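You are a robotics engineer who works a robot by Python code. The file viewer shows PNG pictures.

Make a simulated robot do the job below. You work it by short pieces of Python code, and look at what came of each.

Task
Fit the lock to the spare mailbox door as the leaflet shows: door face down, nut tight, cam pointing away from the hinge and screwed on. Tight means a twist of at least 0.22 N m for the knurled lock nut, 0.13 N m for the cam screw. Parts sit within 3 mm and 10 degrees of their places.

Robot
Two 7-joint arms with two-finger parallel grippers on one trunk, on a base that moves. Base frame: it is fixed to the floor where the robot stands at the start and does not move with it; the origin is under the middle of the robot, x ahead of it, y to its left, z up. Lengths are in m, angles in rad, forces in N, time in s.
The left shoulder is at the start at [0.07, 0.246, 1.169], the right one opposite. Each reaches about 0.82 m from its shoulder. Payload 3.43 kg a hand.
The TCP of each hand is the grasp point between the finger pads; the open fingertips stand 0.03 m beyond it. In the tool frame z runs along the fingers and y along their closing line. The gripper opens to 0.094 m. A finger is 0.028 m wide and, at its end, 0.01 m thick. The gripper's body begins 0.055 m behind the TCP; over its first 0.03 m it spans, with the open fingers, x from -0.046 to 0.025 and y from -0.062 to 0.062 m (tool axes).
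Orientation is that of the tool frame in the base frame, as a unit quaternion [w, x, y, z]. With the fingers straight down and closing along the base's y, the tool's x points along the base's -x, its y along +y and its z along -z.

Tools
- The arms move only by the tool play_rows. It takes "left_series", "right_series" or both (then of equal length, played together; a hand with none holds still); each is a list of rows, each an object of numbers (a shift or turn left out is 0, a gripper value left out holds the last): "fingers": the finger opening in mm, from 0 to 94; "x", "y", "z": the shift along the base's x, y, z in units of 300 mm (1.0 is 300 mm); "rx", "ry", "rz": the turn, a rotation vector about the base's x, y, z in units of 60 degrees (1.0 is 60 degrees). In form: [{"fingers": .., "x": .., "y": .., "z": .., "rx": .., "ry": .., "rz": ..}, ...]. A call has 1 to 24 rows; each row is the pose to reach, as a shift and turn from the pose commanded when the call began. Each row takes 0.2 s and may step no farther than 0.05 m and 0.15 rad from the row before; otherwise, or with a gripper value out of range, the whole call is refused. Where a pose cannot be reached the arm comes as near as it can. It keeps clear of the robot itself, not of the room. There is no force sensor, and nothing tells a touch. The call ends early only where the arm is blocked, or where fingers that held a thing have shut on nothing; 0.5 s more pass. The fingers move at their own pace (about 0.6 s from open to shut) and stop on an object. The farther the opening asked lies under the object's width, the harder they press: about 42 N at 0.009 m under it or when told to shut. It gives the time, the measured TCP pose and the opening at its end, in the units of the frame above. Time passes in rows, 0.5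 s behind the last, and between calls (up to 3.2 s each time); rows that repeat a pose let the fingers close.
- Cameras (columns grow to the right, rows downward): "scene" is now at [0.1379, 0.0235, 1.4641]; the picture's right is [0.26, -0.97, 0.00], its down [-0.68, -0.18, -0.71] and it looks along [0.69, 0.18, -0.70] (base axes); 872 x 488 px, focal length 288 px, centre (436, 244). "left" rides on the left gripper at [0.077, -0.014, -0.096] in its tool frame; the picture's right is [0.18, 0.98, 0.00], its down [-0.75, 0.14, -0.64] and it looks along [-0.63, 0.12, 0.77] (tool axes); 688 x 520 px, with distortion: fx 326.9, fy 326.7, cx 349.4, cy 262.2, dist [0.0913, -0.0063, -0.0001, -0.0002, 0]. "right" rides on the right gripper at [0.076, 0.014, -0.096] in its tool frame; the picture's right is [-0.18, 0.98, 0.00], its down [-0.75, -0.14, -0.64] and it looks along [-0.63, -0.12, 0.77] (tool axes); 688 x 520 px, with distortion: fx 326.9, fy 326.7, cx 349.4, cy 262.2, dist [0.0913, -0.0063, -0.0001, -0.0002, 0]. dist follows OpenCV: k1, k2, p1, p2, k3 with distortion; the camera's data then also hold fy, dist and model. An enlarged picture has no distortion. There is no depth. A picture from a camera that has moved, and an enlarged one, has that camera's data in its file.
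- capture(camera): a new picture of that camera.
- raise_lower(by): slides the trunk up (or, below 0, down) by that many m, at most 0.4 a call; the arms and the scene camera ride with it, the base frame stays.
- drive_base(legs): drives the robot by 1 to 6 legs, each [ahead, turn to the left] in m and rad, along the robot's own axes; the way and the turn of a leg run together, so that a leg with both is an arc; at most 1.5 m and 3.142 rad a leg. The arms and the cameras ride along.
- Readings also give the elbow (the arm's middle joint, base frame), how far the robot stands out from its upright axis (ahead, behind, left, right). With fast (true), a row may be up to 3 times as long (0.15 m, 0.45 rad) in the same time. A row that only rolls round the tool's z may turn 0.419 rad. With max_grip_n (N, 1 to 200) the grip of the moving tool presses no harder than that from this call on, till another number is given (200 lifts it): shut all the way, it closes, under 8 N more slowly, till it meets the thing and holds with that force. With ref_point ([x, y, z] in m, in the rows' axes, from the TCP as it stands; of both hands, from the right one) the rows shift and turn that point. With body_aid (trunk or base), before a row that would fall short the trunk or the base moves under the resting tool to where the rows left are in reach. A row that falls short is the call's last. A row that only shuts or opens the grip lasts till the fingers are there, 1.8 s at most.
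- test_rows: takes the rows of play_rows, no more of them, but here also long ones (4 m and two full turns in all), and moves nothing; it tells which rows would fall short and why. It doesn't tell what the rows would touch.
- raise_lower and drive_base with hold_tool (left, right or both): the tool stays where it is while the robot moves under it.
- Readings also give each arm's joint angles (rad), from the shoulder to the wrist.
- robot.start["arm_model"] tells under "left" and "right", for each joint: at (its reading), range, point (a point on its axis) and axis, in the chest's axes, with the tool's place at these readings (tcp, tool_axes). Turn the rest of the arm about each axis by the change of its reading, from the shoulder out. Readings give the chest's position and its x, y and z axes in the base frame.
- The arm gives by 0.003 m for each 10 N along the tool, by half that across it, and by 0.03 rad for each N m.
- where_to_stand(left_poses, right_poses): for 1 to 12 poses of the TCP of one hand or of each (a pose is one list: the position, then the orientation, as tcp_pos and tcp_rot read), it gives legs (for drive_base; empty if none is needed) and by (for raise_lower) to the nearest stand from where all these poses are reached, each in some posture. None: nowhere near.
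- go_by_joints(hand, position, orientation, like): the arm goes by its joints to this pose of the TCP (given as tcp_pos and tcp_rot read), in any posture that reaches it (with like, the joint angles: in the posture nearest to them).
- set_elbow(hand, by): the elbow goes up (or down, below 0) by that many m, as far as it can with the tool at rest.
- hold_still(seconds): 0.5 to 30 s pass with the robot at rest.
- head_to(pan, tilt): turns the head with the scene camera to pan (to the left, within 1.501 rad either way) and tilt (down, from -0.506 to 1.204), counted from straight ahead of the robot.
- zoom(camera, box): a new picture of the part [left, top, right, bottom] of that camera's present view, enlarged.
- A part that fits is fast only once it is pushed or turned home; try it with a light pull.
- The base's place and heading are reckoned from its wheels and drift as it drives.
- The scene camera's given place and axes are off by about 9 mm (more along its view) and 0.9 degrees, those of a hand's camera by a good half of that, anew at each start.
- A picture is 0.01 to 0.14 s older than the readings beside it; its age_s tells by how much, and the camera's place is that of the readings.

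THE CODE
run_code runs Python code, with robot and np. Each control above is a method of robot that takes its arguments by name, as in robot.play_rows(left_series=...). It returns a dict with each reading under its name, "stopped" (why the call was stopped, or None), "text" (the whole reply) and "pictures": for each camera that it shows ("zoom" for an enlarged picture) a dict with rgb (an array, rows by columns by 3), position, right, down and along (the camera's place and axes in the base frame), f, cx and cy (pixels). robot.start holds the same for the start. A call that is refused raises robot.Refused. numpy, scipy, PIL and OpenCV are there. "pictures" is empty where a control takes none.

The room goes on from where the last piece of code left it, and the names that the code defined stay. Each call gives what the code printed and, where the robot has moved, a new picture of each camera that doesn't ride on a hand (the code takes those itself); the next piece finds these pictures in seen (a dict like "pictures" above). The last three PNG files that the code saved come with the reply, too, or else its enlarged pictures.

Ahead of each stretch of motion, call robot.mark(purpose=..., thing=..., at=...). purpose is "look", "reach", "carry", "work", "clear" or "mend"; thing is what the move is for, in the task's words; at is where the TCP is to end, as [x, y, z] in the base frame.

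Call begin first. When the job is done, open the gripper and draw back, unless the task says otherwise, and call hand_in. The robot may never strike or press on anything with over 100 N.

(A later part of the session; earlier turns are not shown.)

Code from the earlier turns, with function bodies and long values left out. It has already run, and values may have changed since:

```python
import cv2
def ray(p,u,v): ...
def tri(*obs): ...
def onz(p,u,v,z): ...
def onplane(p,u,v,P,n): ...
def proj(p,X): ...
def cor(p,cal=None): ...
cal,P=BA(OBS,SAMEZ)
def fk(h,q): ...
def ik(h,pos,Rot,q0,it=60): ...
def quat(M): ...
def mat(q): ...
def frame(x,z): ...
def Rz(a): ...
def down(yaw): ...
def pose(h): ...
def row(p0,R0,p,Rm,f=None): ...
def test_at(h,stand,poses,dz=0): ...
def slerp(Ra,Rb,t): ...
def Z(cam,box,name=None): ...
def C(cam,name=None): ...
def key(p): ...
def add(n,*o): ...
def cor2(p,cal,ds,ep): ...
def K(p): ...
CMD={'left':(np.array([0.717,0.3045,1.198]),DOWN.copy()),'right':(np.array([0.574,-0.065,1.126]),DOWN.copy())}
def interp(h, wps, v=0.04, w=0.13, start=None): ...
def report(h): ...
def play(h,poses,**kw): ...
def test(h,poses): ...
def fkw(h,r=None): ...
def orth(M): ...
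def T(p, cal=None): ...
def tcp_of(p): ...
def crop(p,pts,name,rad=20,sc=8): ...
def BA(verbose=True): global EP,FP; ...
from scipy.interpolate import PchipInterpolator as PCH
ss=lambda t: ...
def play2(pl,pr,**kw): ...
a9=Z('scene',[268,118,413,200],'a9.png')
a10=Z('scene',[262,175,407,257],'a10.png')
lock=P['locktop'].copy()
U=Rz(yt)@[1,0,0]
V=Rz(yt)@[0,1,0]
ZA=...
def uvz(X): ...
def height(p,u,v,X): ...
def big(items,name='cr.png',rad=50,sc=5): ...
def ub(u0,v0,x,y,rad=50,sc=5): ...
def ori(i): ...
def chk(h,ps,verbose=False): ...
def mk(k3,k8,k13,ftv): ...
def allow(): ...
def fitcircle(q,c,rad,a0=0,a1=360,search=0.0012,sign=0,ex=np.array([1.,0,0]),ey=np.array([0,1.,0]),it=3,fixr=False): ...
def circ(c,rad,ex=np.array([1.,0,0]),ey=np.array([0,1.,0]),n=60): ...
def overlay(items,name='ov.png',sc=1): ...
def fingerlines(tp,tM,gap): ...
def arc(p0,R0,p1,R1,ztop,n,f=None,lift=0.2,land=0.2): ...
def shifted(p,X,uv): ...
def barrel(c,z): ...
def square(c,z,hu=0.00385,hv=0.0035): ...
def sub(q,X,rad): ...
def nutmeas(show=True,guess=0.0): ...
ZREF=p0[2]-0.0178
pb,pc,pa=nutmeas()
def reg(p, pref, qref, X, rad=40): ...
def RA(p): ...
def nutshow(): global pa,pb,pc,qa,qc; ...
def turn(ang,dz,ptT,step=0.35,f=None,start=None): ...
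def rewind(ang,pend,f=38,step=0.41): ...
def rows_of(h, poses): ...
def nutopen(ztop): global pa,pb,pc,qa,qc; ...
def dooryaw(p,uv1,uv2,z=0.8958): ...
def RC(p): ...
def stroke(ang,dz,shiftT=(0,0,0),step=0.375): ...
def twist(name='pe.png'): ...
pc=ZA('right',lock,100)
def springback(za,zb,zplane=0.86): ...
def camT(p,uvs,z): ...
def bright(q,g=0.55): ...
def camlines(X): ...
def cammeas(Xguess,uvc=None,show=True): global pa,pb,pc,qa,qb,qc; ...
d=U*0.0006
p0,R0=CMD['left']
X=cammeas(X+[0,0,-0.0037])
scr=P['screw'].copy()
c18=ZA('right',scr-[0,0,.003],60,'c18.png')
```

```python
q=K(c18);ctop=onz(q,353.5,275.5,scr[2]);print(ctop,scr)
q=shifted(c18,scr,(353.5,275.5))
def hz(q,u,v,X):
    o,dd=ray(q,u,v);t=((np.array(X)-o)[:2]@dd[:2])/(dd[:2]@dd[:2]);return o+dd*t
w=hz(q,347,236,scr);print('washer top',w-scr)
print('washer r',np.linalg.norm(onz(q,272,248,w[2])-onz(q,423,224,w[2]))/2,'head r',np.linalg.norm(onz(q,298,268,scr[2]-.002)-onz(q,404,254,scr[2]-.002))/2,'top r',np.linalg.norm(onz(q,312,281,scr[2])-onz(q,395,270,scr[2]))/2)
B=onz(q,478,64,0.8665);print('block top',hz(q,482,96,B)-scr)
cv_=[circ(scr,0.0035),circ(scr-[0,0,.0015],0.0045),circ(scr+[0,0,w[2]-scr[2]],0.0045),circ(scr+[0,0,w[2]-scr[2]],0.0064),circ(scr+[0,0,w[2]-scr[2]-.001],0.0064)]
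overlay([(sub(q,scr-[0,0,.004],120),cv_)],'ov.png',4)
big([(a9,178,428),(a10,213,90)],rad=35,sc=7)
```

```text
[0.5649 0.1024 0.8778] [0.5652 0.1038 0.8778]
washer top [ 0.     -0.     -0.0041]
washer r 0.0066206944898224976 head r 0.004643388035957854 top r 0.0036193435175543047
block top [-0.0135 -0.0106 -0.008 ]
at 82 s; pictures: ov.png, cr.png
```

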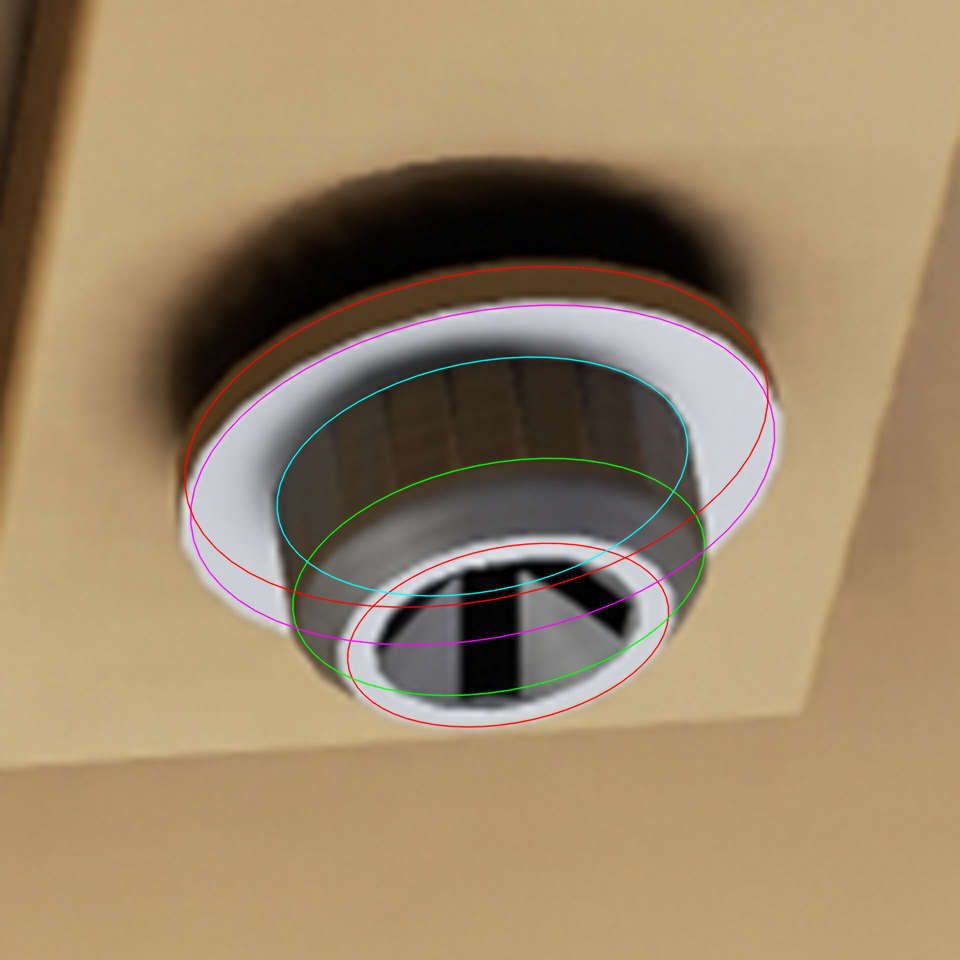

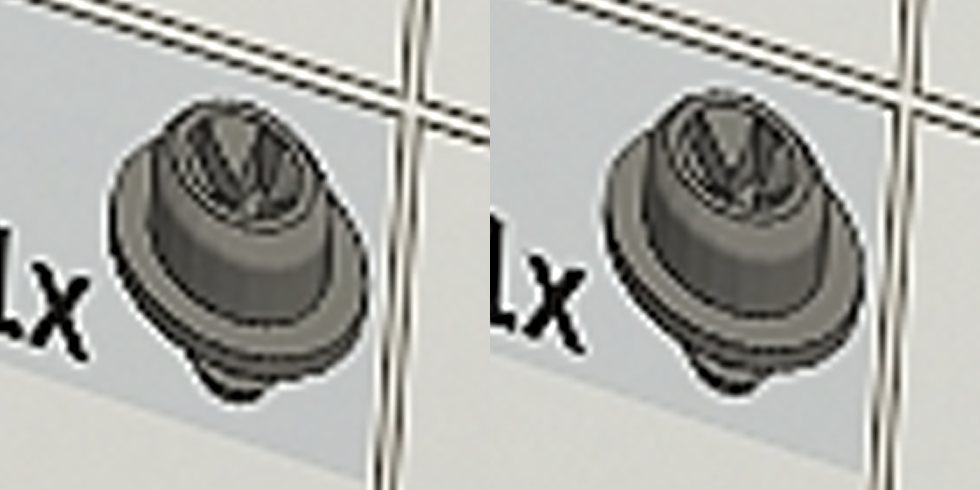

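```python
p0,R0=CMD['left'];p1=np.array([scr[0]+0.0005,scr[1],scr[2]+0.033])
pr=p0+[0,0,0.0012]
ps=[(pr,R0,None),(pr,R0,28)]+arc(pr,R0,p1,R0,0.965,12,f=28,lift=0.24,land=0.2)
ps=ps[:7]+[(p,M,22) for p,M,_ in ps[7:]]
if chk('left',ps):
    robot.mark(purpose='reach',thing='cam screw',at=[float(scr[0]),float(scr[1]),0.904])
    r=play('left',ps);allow()
    b18=Z('left',[280,160,440,281],'b18.png');print(tcp_of(b18)[0])
    c19=ZA('right',scr,90,'c19.png');c20=ZA('right',lock,100,'c20.png')
```

```text
max step 0.034 max turn 0.0 wrist dist 0.308 0.368
every row is in reach
left t 85.8 stop None tcp [0.5655 0.1043 0.911 ] err mm [-0.2  0.5  0.2] mrad [ 2.2 -5.9  2.2] gap 0.0215 q [1.264, 0.792, 1.627, 2.29, -1.218, -1.937, 0.335] chest [0.2255, 0.0015, 1.1695]
["left joints allow a turn about the tool's z of: [3.491, -2.793]"]
[0.5644 0.1056 0.9127]
at 86 s; pictures: scene, b18.png, c19.png, c20.png
```

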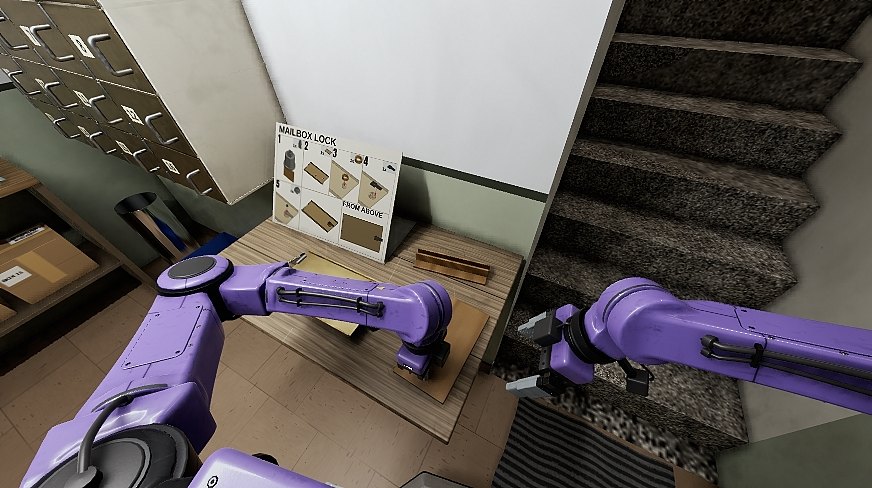

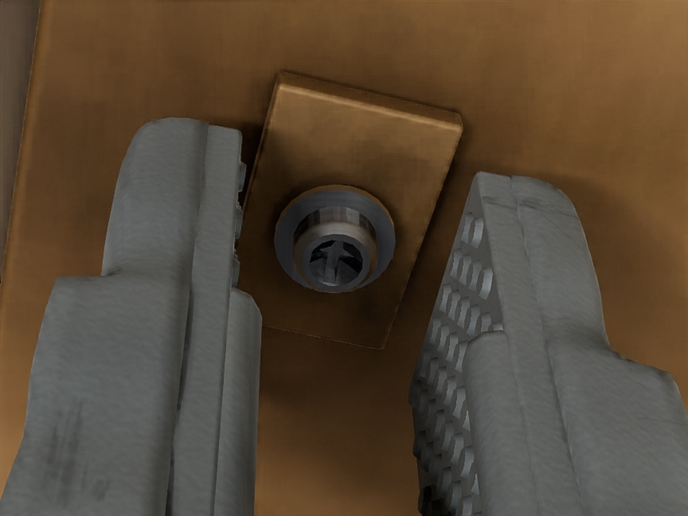

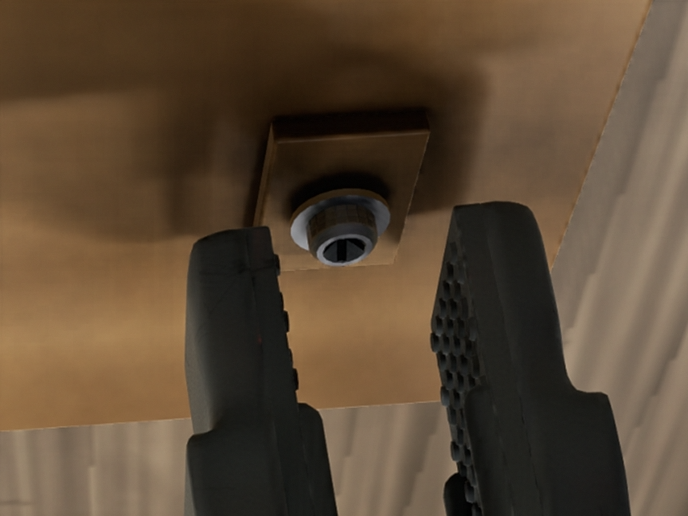

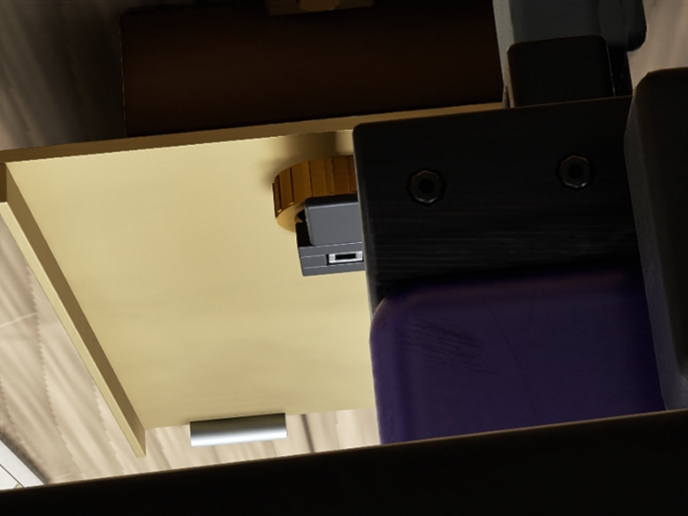

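```python
def intool(pb,uvb,pc,uvc,corners):
    tp,tM=tcp_of(pb);q=K(pc)
    ds=[np.array(uv)-proj(q,tp+tM@np.array(pt))[0] for pt,uv in corners];print('corner shifts',np.round(ds,1).tolist())
    d=np.mean(ds,0);q['cx']+=d[0];q['cy']+=d[1]
    X,e=tri((q,*uvc),(K(pb),*uvb));return tM.T@(X-tp),e
g=0.0215/2+0.001
sT,e=intool(b18,(336,263),c19,(344,250.5),[((-0.0139,g,.03),(269,226)),((-0.0139,-g,.03),(453,205))]);print(sT,e)
```

```text
corner shifts [[-3.3, -17.5], [-4.8, -19.1]]
[-0.0014  0.0008  0.0332] [0.0001, 0.0001]
at 86 s; pictures: none, as the robot has not moved
```

```python
p0,R0=CMD['left'];p1=p0+R0@np.array([-0.0010,0.0005,0.0066])
r=play('left',[(p1+[0,0,0.002],R0,17),(p1,R0,17)])
b19=Z('left',[280,160,440,281],'b19.png');c21=ZA('right',scr,90,'c21.png')
```

```text
left t 86.6 stop None tcp [0.5649 0.1024 0.905 ] err mm [-1.1 -0.4  0.8] mrad [ 2.5 -3.1  2.2] gap 0.0166 q [1.251, 0.784, 1.616, 2.279, -1.241, -1.925, 0.328] chest [0.2255, 0.0013, 1.1695]
at 87 s; pictures: scene, b19.png, c21.png
```

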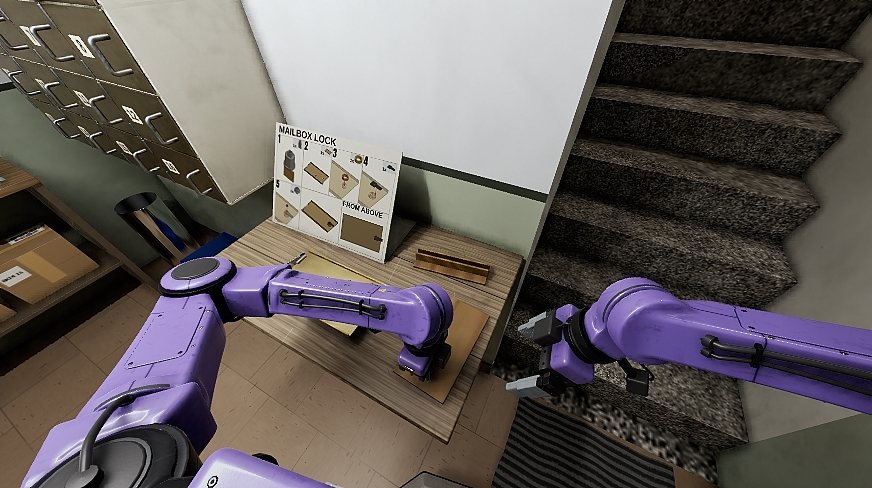

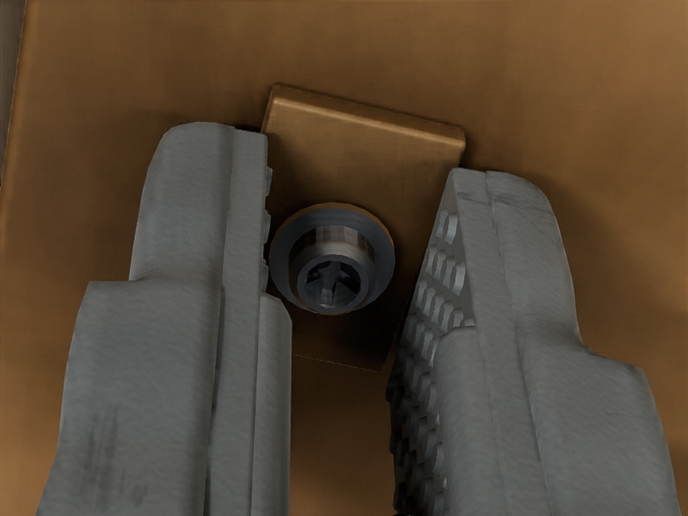

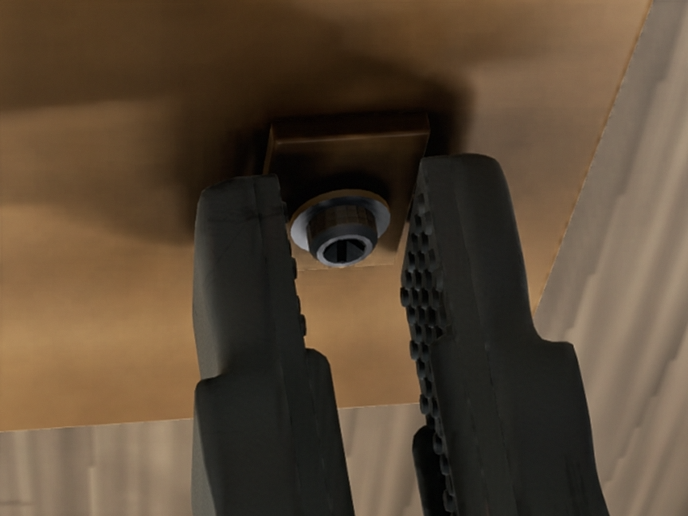

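```python
g=0.0166/2+0.001
sT,e=intool(b19,(333,285.5),c21,(344,251.5),[((-0.0139,g,.03),(277.5,174)),((-0.0139,-g,.03),(420,157.5))]);print(sT,e)
if 0.0261<sT[2]<0.0271 and abs(sT[1])<0.0008:
    p0,R0=CMD['left']
    r=play('left',[(p0,R0,0)],max_grip_n=15)
    b20=Z('left',[280,160,440,281],'b20.png');c22=ZA('right',scr,90,'c22.png')
```

```text
corner shifts [[10.0, -13.0], [6.2, -14.1]]
[0.0002 0.0001 0.0265] [0.0, 0.0]
left t 87.3 stop None tcp [0.5651 0.1024 0.9047] err mm [-0.9 -0.4  0.5] mrad [ 2.5 -3.1  2.2] gap 0.0084 q [1.25, 0.784, 1.616, 2.278, -1.243, -1.925, 0.328] chest [0.2255, 0.0013, 1.1695]
at 87 s; pictures: scene, b20.png, c22.png
```

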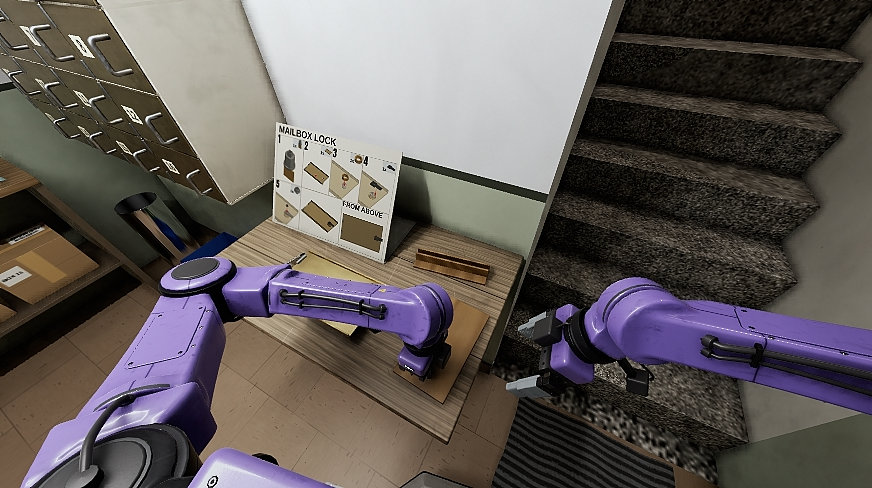

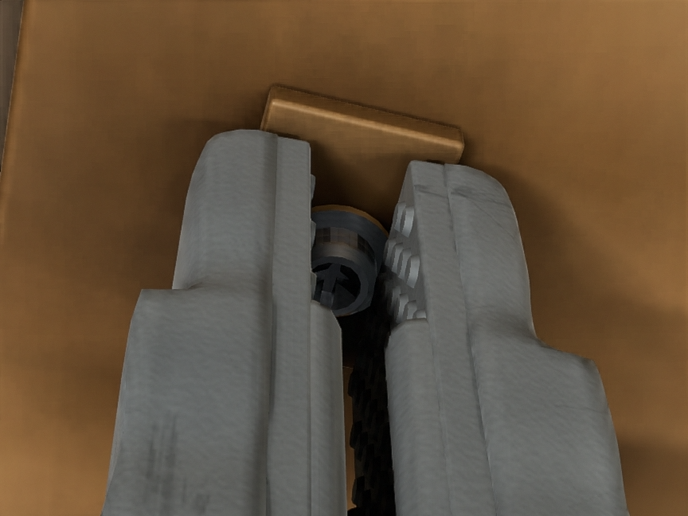

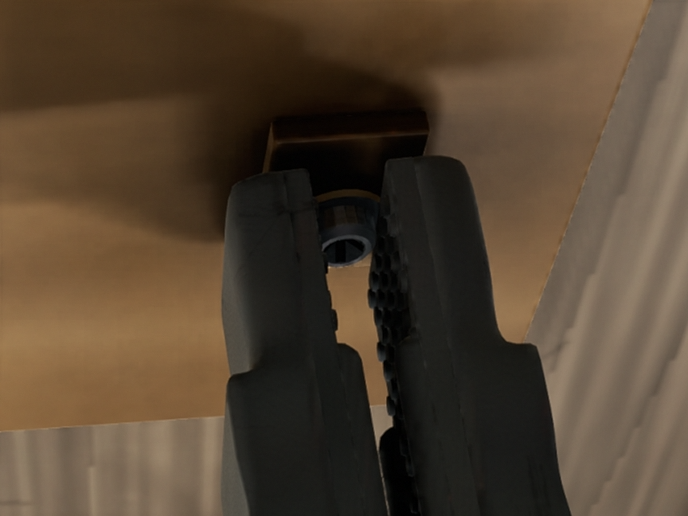

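```python
p0,R0=CMD['left'];p1=np.array([0.6571,0.2923,ZREF+0.0143+0.0055])
n=24;ang=np.radians(179.5)
fz=PCH([0,1,2,3,8,15,24],[p0[2],p0[2]+0.004,p0[2]+0.011,p0[2]+0.02,0.955,0.968,p1[2]])
fx=PCH([0,2,5,12,19,23,24],[0,0,0.05,0.48,0.92,0.998,1])
ya=np.r_[0.03,0.13,0.13+(ang-0.13-0.07)*np.arange(1,22)/21,ang]
ps=[]
for i in range(1,25):
    p=p0+(p1-p0)*fx(i);p[2]=fz(i);ps.append((p,Rz(ya[i-1])@R0,None))
if chk('left',ps):
    robot.mark(purpose='carry',thing='cam screw',at=[float(p1[0]),float(p1[1]),0.947])
    r=play('left',ps);allow()
    b21=Z('left',[280,130,440,251],'b21.png');c23=ZA('right',lock,80,'c23.png');a22=ZA('scene',lock,100,'a22.png')
```

```text
max step 0.016 max turn 0.14 wrist dist 0.31 0.366
every row is in reach
left t 92.6 stop None tcp [0.6574 0.2913 0.9555] err mm [ 0.3 -1.  -0.9] mrad [-0.9  4.4  5.3] gap 0.0083 q [1.667, 1.255, 1.4, 2.084, -1.019, -1.796, 2.74] chest [0.2238, 0.0026, 1.1688]
["left joints allow a turn about the tool's z of: [5.76, -0.175]"]
at 93 s; pictures: scene, b21.png, c23.png, a22.png
```

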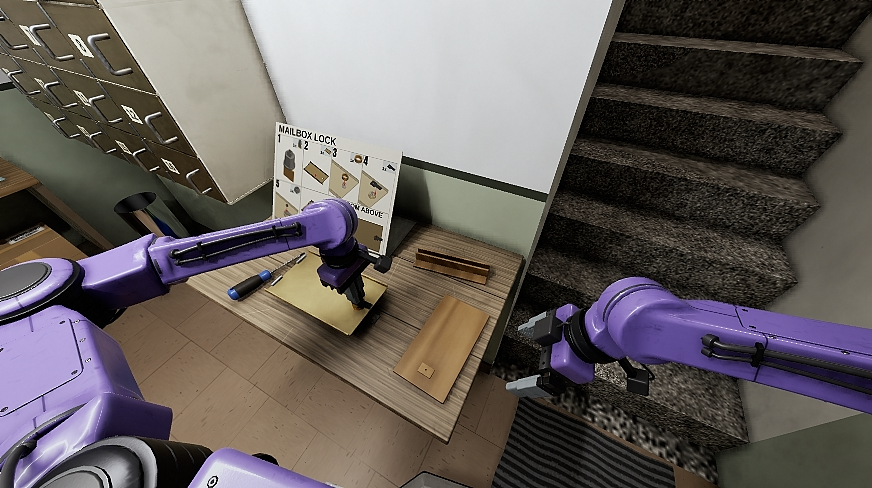

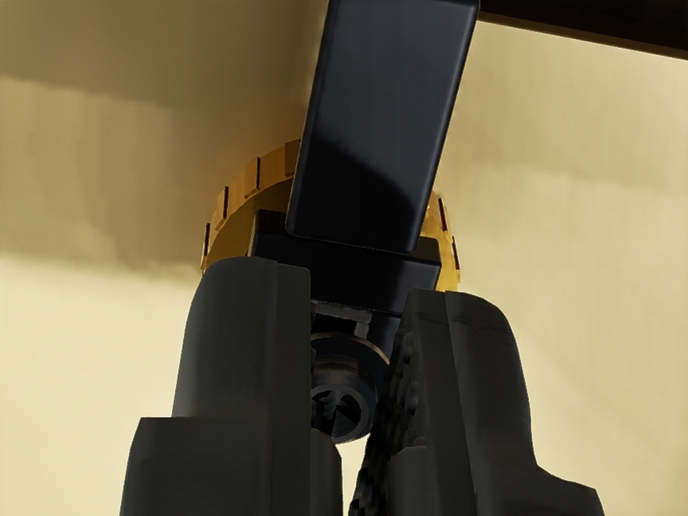

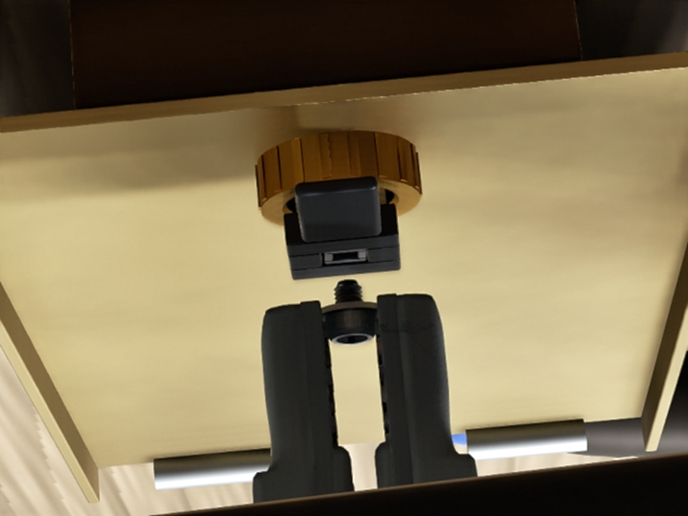

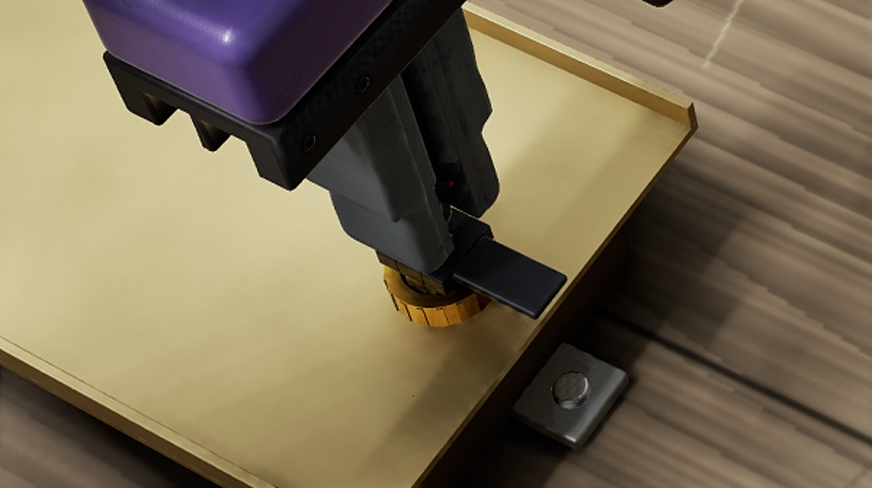

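```python
def screwlines(X): return [circ(X,0.0036),circ(X-[0,0,.0042],0.0066),circ(X-[0,0,.0113],0.0016)]
qc=shifted(c23,lock,(346,256.5));cor_=lock-U*0.00385-V*0.0035
qb=K(b21);qb['position']=qb['position']-(onz(qb,372.5,312,lock[2])-cor_)
X,e=tri((qc,352,339),(qb,334.5,412));print(uvz(X-lock)*1e3,e)
cv_=screwlines(X)+[square(lock,0),circ(lock-[0,0,.0097],0.0147)]
m=lock+[0,0,0.008]
overlay([(sub(bright(qb,.45),m,100),cv_),(sub(bright(qc,.45),m,80),cv_)],'ov.png',4)
overlay([(sub(bright(qb,.45),m,100),[]),(sub(bright(qc,.45),m,80),[])],'ov2.png',4)
```

```text
[ 0.1706 -0.1221 15.3783] [0.0001, 0.0001]
at 93 s; pictures: ov.png, ov2.png
```

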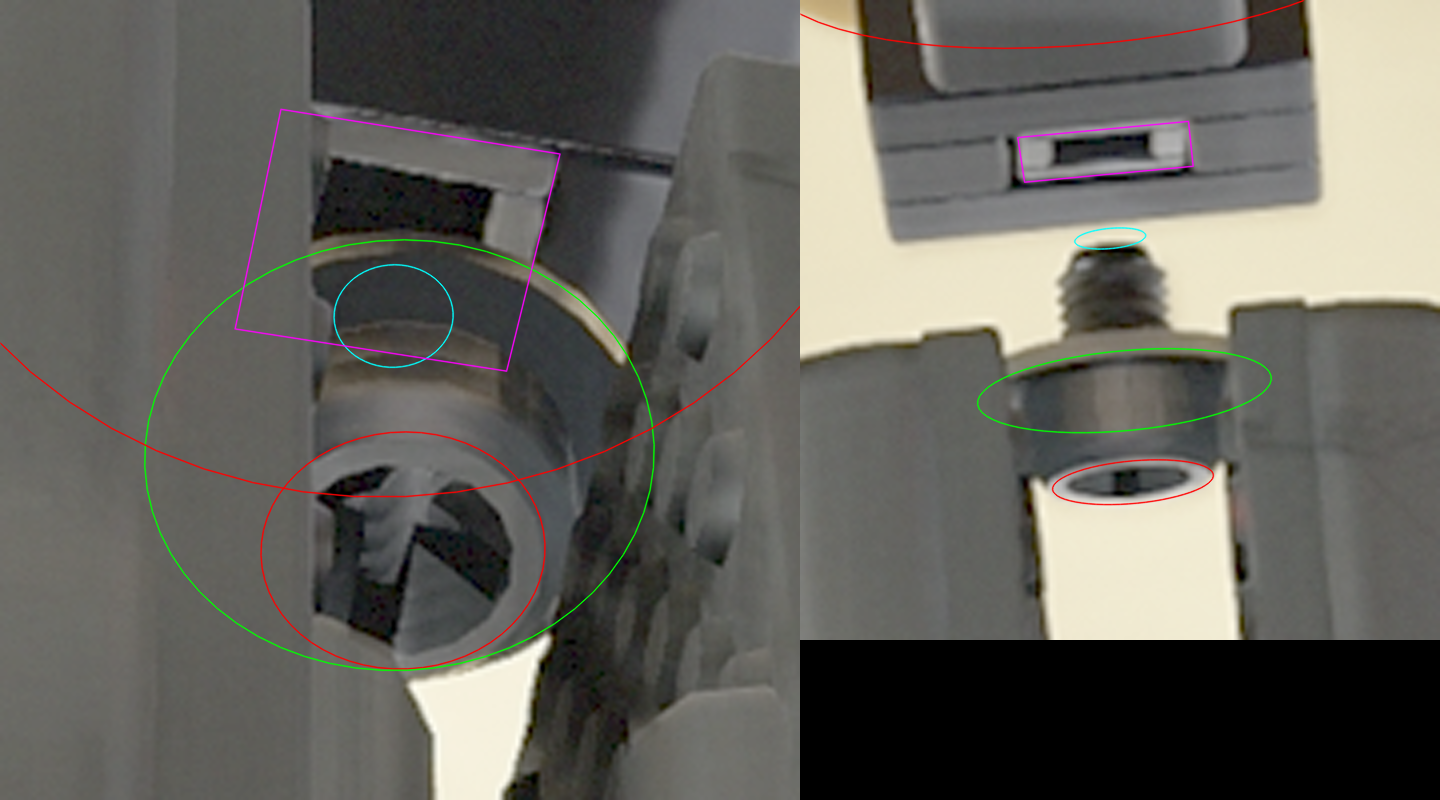

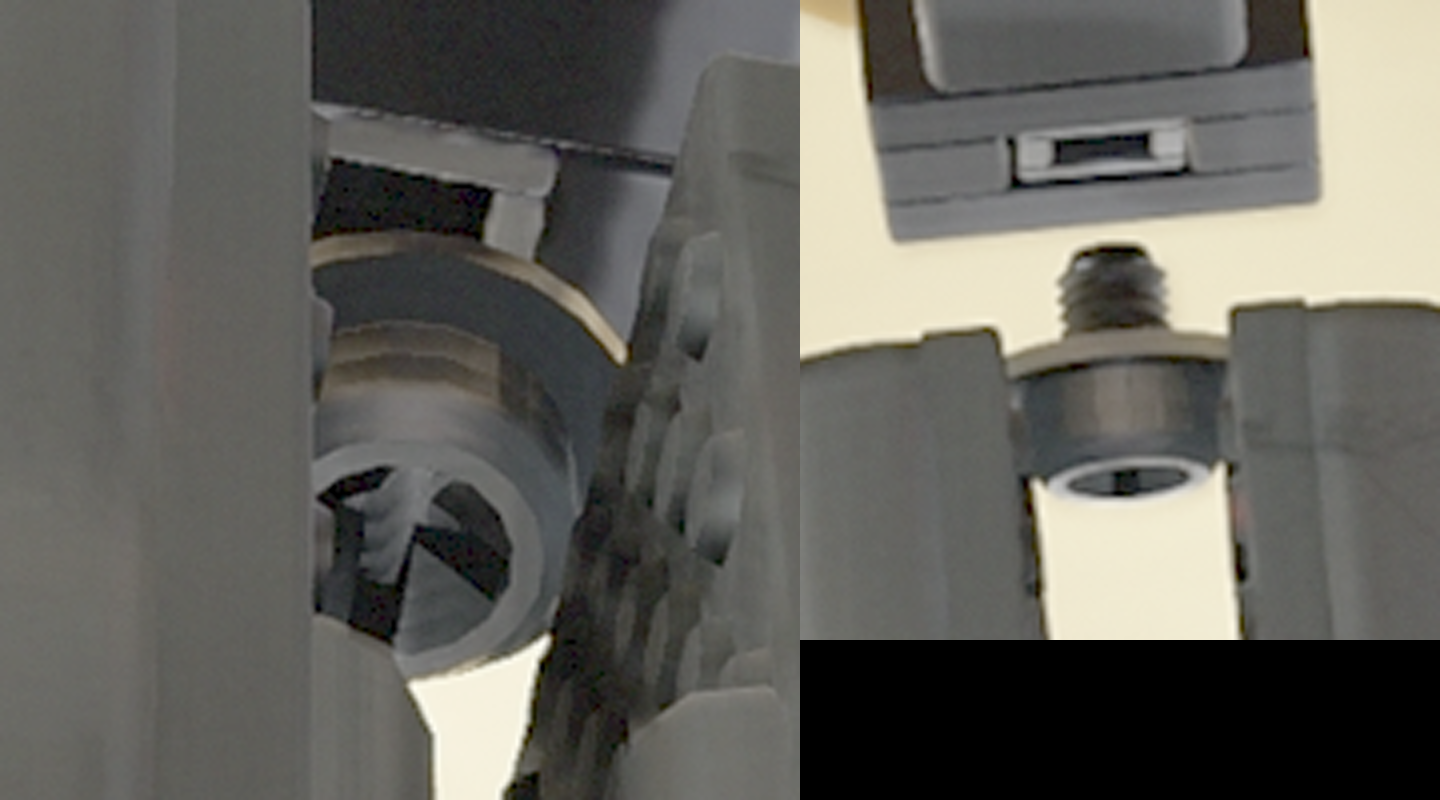

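```python
def tmatch(pref,uv,p,uv2,rad,S=25):
    g=lambda im:np.log(cv2.cvtColor(np.ascontiguousarray(im),cv2.COLOR_RGB2GRAY).astype(np.float32)+8)
    A=cv2.getRectSubPix(g(pref['rgb']),(2*rad[0]+1,2*rad[1]+1),tuple(map(float,uv)));B=cv2.getRectSubPix(g(p['rgb']),(2*(rad[0]+S)+1,2*(rad[1]+S)+1),tuple(map(float,uv2)))
    m=cv2.matchTemplate(B,A,cv2.TM_CCOEFF_NORMED);j,i=np.unravel_index(np.argmax(m[1:-1,1:-1]),(2*S-1,2*S-1));j+=1;i+=1
    dx=i-S+0.5*(m[j,i-1]-m[j,i+1])/(m[j,i-1]-2*m[j,i]+m[j,i+1]);dy=j-S+0.5*(m[j-1,i]-m[j+1,i])/(m[j-1,i]-2*m[j,i]+m[j+1,i])
    print('match',round(float(dx),1),round(float(dy),1),round(float(m[j,i]),2),end='; ');return np.array(uv2)+[dx,dy]
QS_c,QS_b,XS0=qc,qb,X.copy()
tailp=onz(QS_b,415,245,lock[2]);tailc=onz(QS_c,338,185,lock[2])
def screwmeas(Xg):
    global pb,pc,qb,qc
    pb=Z('left',[280,130,440,251]);pc=ZA('right',lock,80)
    qc=shifted(pc,tailc,tmatch(c23,(338,185),pc,proj(K(pc),tailc)[0],(95,30)))
    uvb=tmatch(b21,(415,245),pb,proj(QS_b,tailp-(Xg-XS0))[0],(28,22))
    qb=K(pb);qb['position']=qb['position']-(onz(qb,*uvb,lock[2])-tailp)
    hb=tmatch(b21,(344.5,407),pb,(344.5,407),(28,30),12)-[10,-5]
    hc=tmatch(c23,(352,344),pc,proj(qc,Xg)[0]+[0,5],(30,14))-[0,5]
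    X,e=tri((qc,*hc),(qb,*hb));print('\nhead top rel lock',uvz(X-lock)*1e3,e)
    cv_=screwlines(X)+[square(lock,0),circ(lock-[0,0,.0097],0.0147)];m=lock+[0,0,0.004]
    overlay([(sub(bright(qb,.45),m,130),cv_),(sub(bright(qc,.45),m,100),cv_)],'ov.png',3)
    overlay([(sub(bright(qb,.45),m,130),[]),(sub(bright(qc,.45),m,100),[])],'ov2.png',3)
    return X
p0,R0=CMD['left'];SZ=p0[2]-(X-lock)[2]
r=play('left',[(p0+[0,0,-z],R0,None) for z in (0.0025,0.004,0.0052,0.0062)])
X=screwmeas(X-[0,0,0.0062]);print('cmd',CMD['left'][0][2]-SZ)
```

```text
left t 93.7 stop None tcp [0.656  0.2923 0.9516] err mm [-1.1  0.   1.4] mrad [-5.3  3.4  0.9] gap 0.0083 q [1.658, 1.257, 1.393, 2.086, -1.037, -1.778, 2.731] chest [0.2238, 0.0026, 1.1688]
match 0.4 -1.0 0.99; match -4.8 -4.2 0.87; match -0.1 -0.1 0.94; match 2.5 3.8 0.98; 
head top rel lock [-0.2809  0.0769  9.8736] [0.0001, 0.0001]
cmd 0.009178312772784913
at 94 s; pictures: scene, ov.png, ov2.png
```

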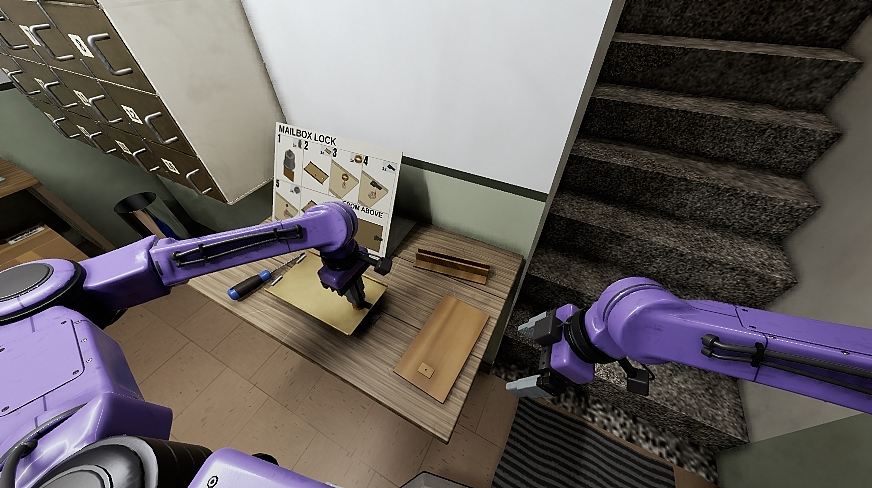

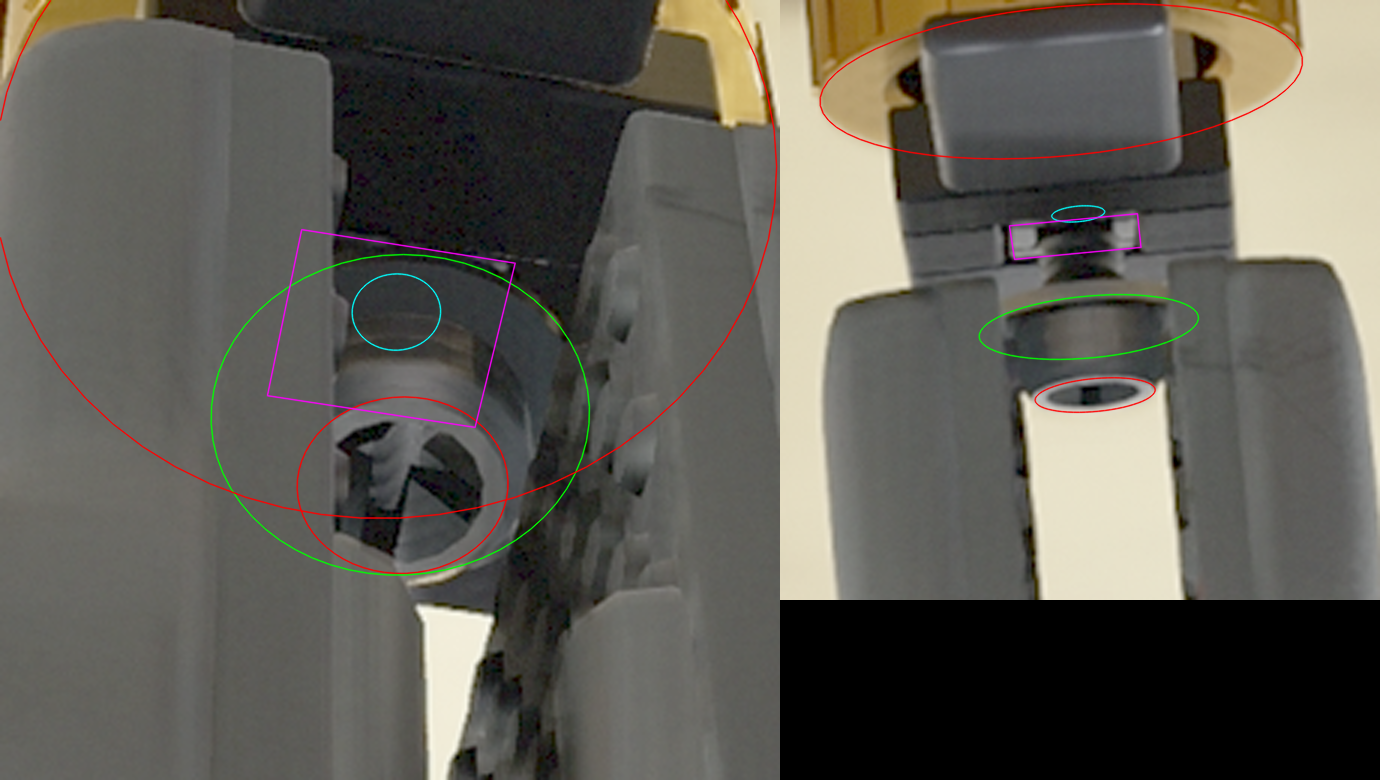

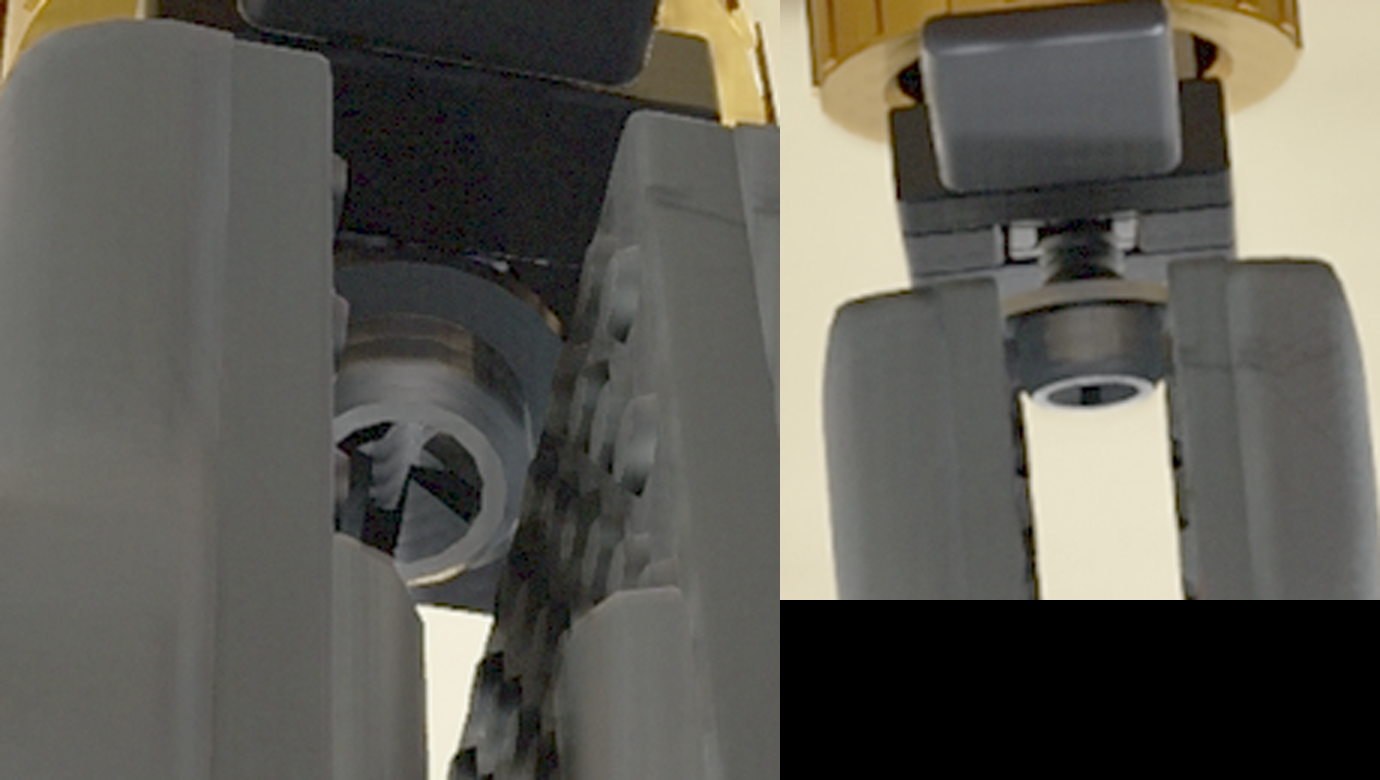

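```python
p0,R0=CMD['left']
r=play('left',[(p0+U*0.0001+[0,0,-z],R0,None) for z in (0.001,0.002,0.0028)])
X=screwmeas(X-[0,0,0.002]);print('cmd',CMD['left'][0][2]-SZ)
```

```text
left t 94.8 stop None tcp [0.6581 0.2918 0.9492] err mm [ 0.9 -0.5  1.8] mrad [-4.1  1.9  0.9] gap 0.008 q [1.655, 1.257, 1.389, 2.084, -1.045, -1.772, 2.726] chest [0.2253, 0.0003, 1.1694]
match 5.0 5.1 0.99; match 2.3 -4.5 0.83; match -0.6 -1.4 0.88; match -1.8 2.5 0.92; 
head top rel lock [-0.023   0.2381  8.2895] [0.0001, 0.0001]
cmd 0.006378312772784889
at 95 s; pictures: scene, ov.png, ov2.png
```

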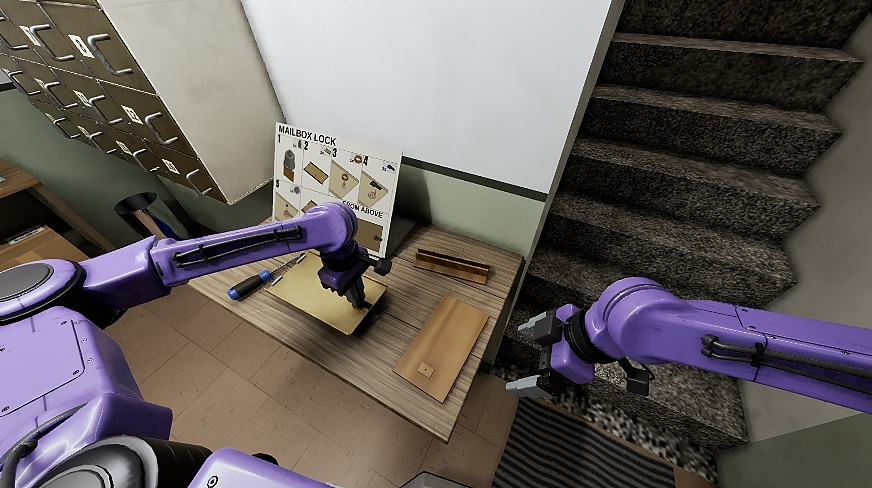

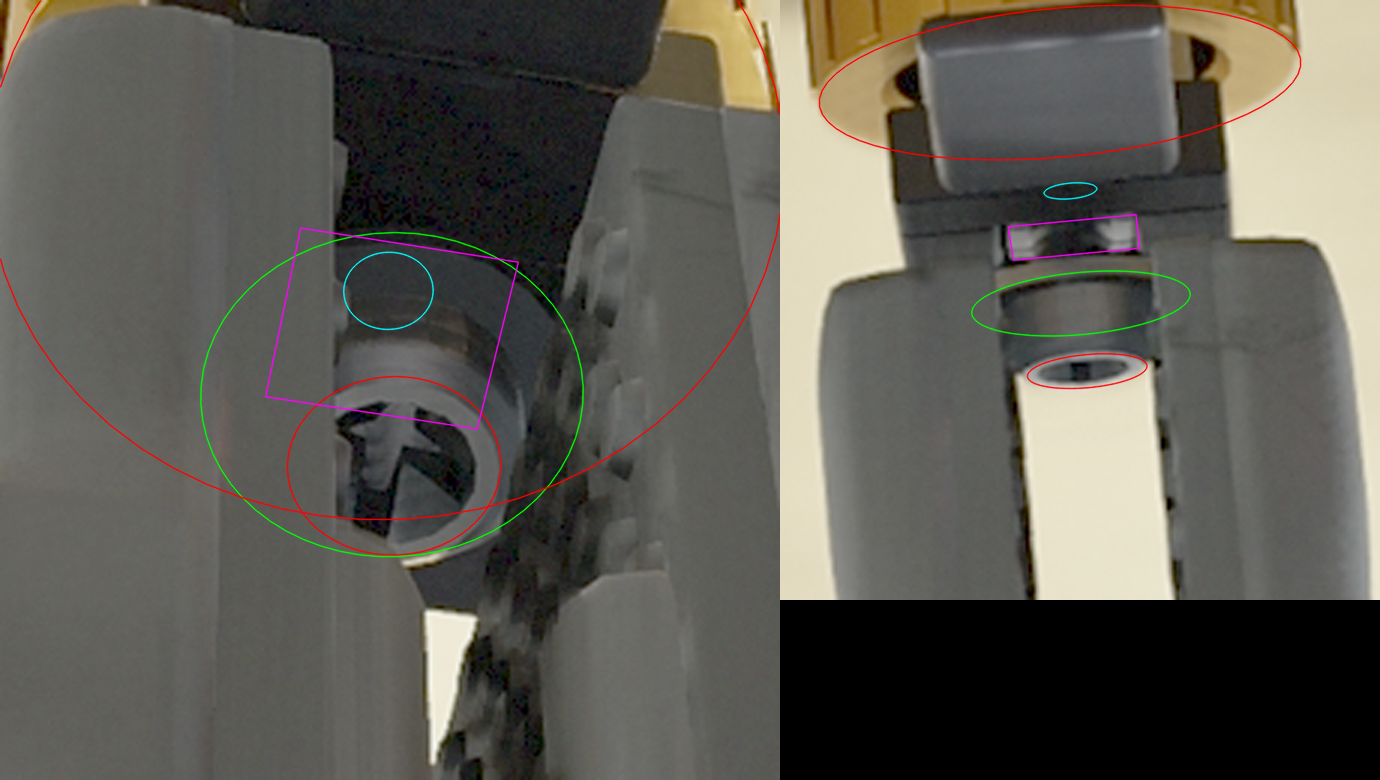

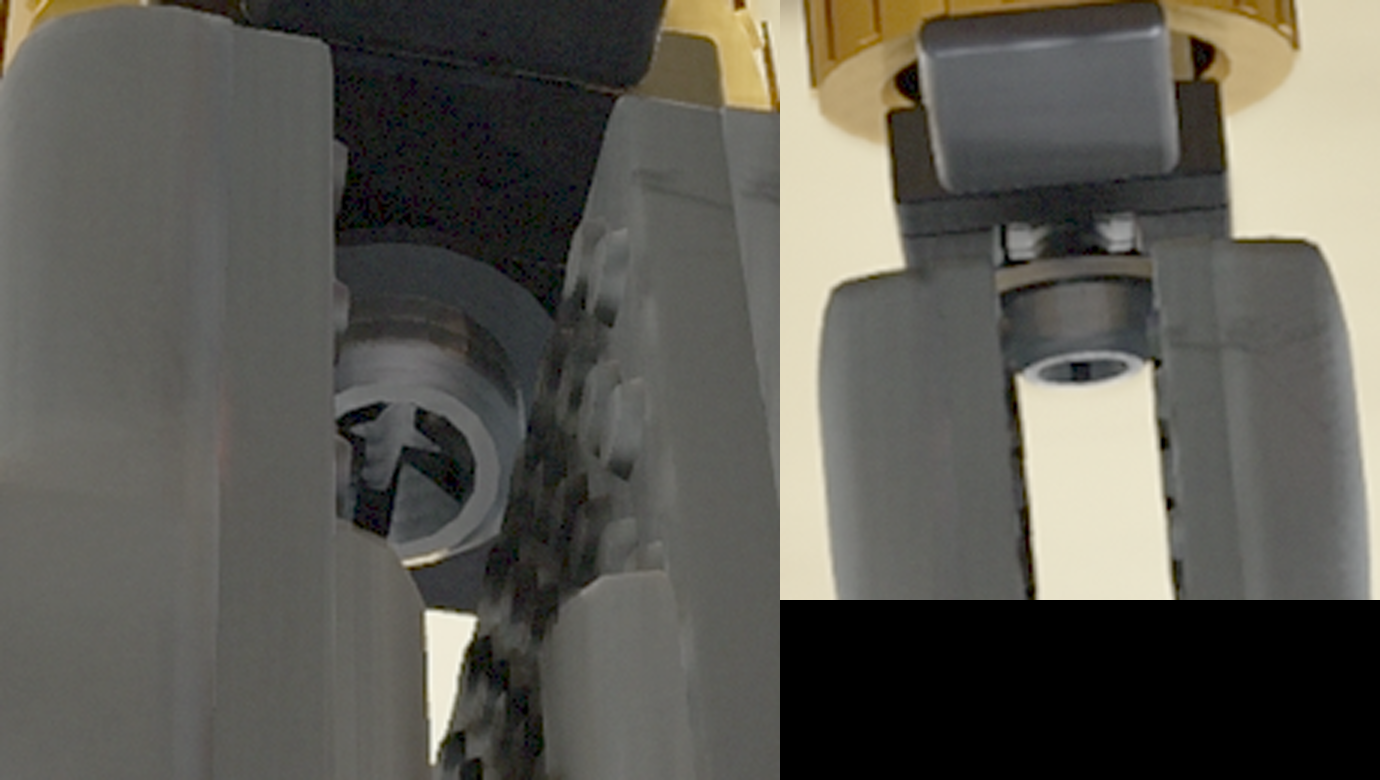

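```python
robot.mark(purpose='work',thing='cam screw',at=[float(lock[0]),float(lock[1]),0.947])
r=play('left',turn(-np.pi,0.0,np.zeros(3),0.32));allow()
def side(Xg,name='ov.png',own=True):
    global pb,pc,qc
    pb=Z('left',[280,130,440,251]);pc=ZA('right',lock,80)
    qc=shifted(pc,tailc,tmatch(c23,(338,185),pc,proj(K(pc),tailc)[0],(95,30)))
    hc=tmatch(c23,(352,339),pc,proj(qc,Xg)[0],(18,8),14)
    X=hz(qc,*hc,lock);print('\nhead top rel lock',uvz(X-lock)*1e3,'cmd',(CMD['left'][0][2]-SZ)*1e3)
    m=lock+[0,0,0.002]
    overlay([(sub(bright(T(pb),.45),[0,0,0.03],130),[]),(sub(bright(qc,.45),m,130),[circ(X,0.0036)])],name,3)
    return X
X=side(X)
```

```text
left t 97.4 stop None tcp [0.658  0.2916 0.9488] err mm [ 0.8 -0.7  1.4] mrad [-3.1 -2.5 -3.5] gap 0.008 q [1.4, 1.262, 1.667, 2.087, -1.058, -1.859, -0.382] chest [0.2254, 0.0007, 1.1693]
["left joints allow a turn about the tool's z of: [2.618, -3.316]"]
match 4.8 5.1 0.99; match -1.6 -2.2 0.97; 
head top rel lock [ 0.2308 -0.0029  7.9195] cmd 6.378312772784889
at 97 s; pictures: scene, ov.png
```

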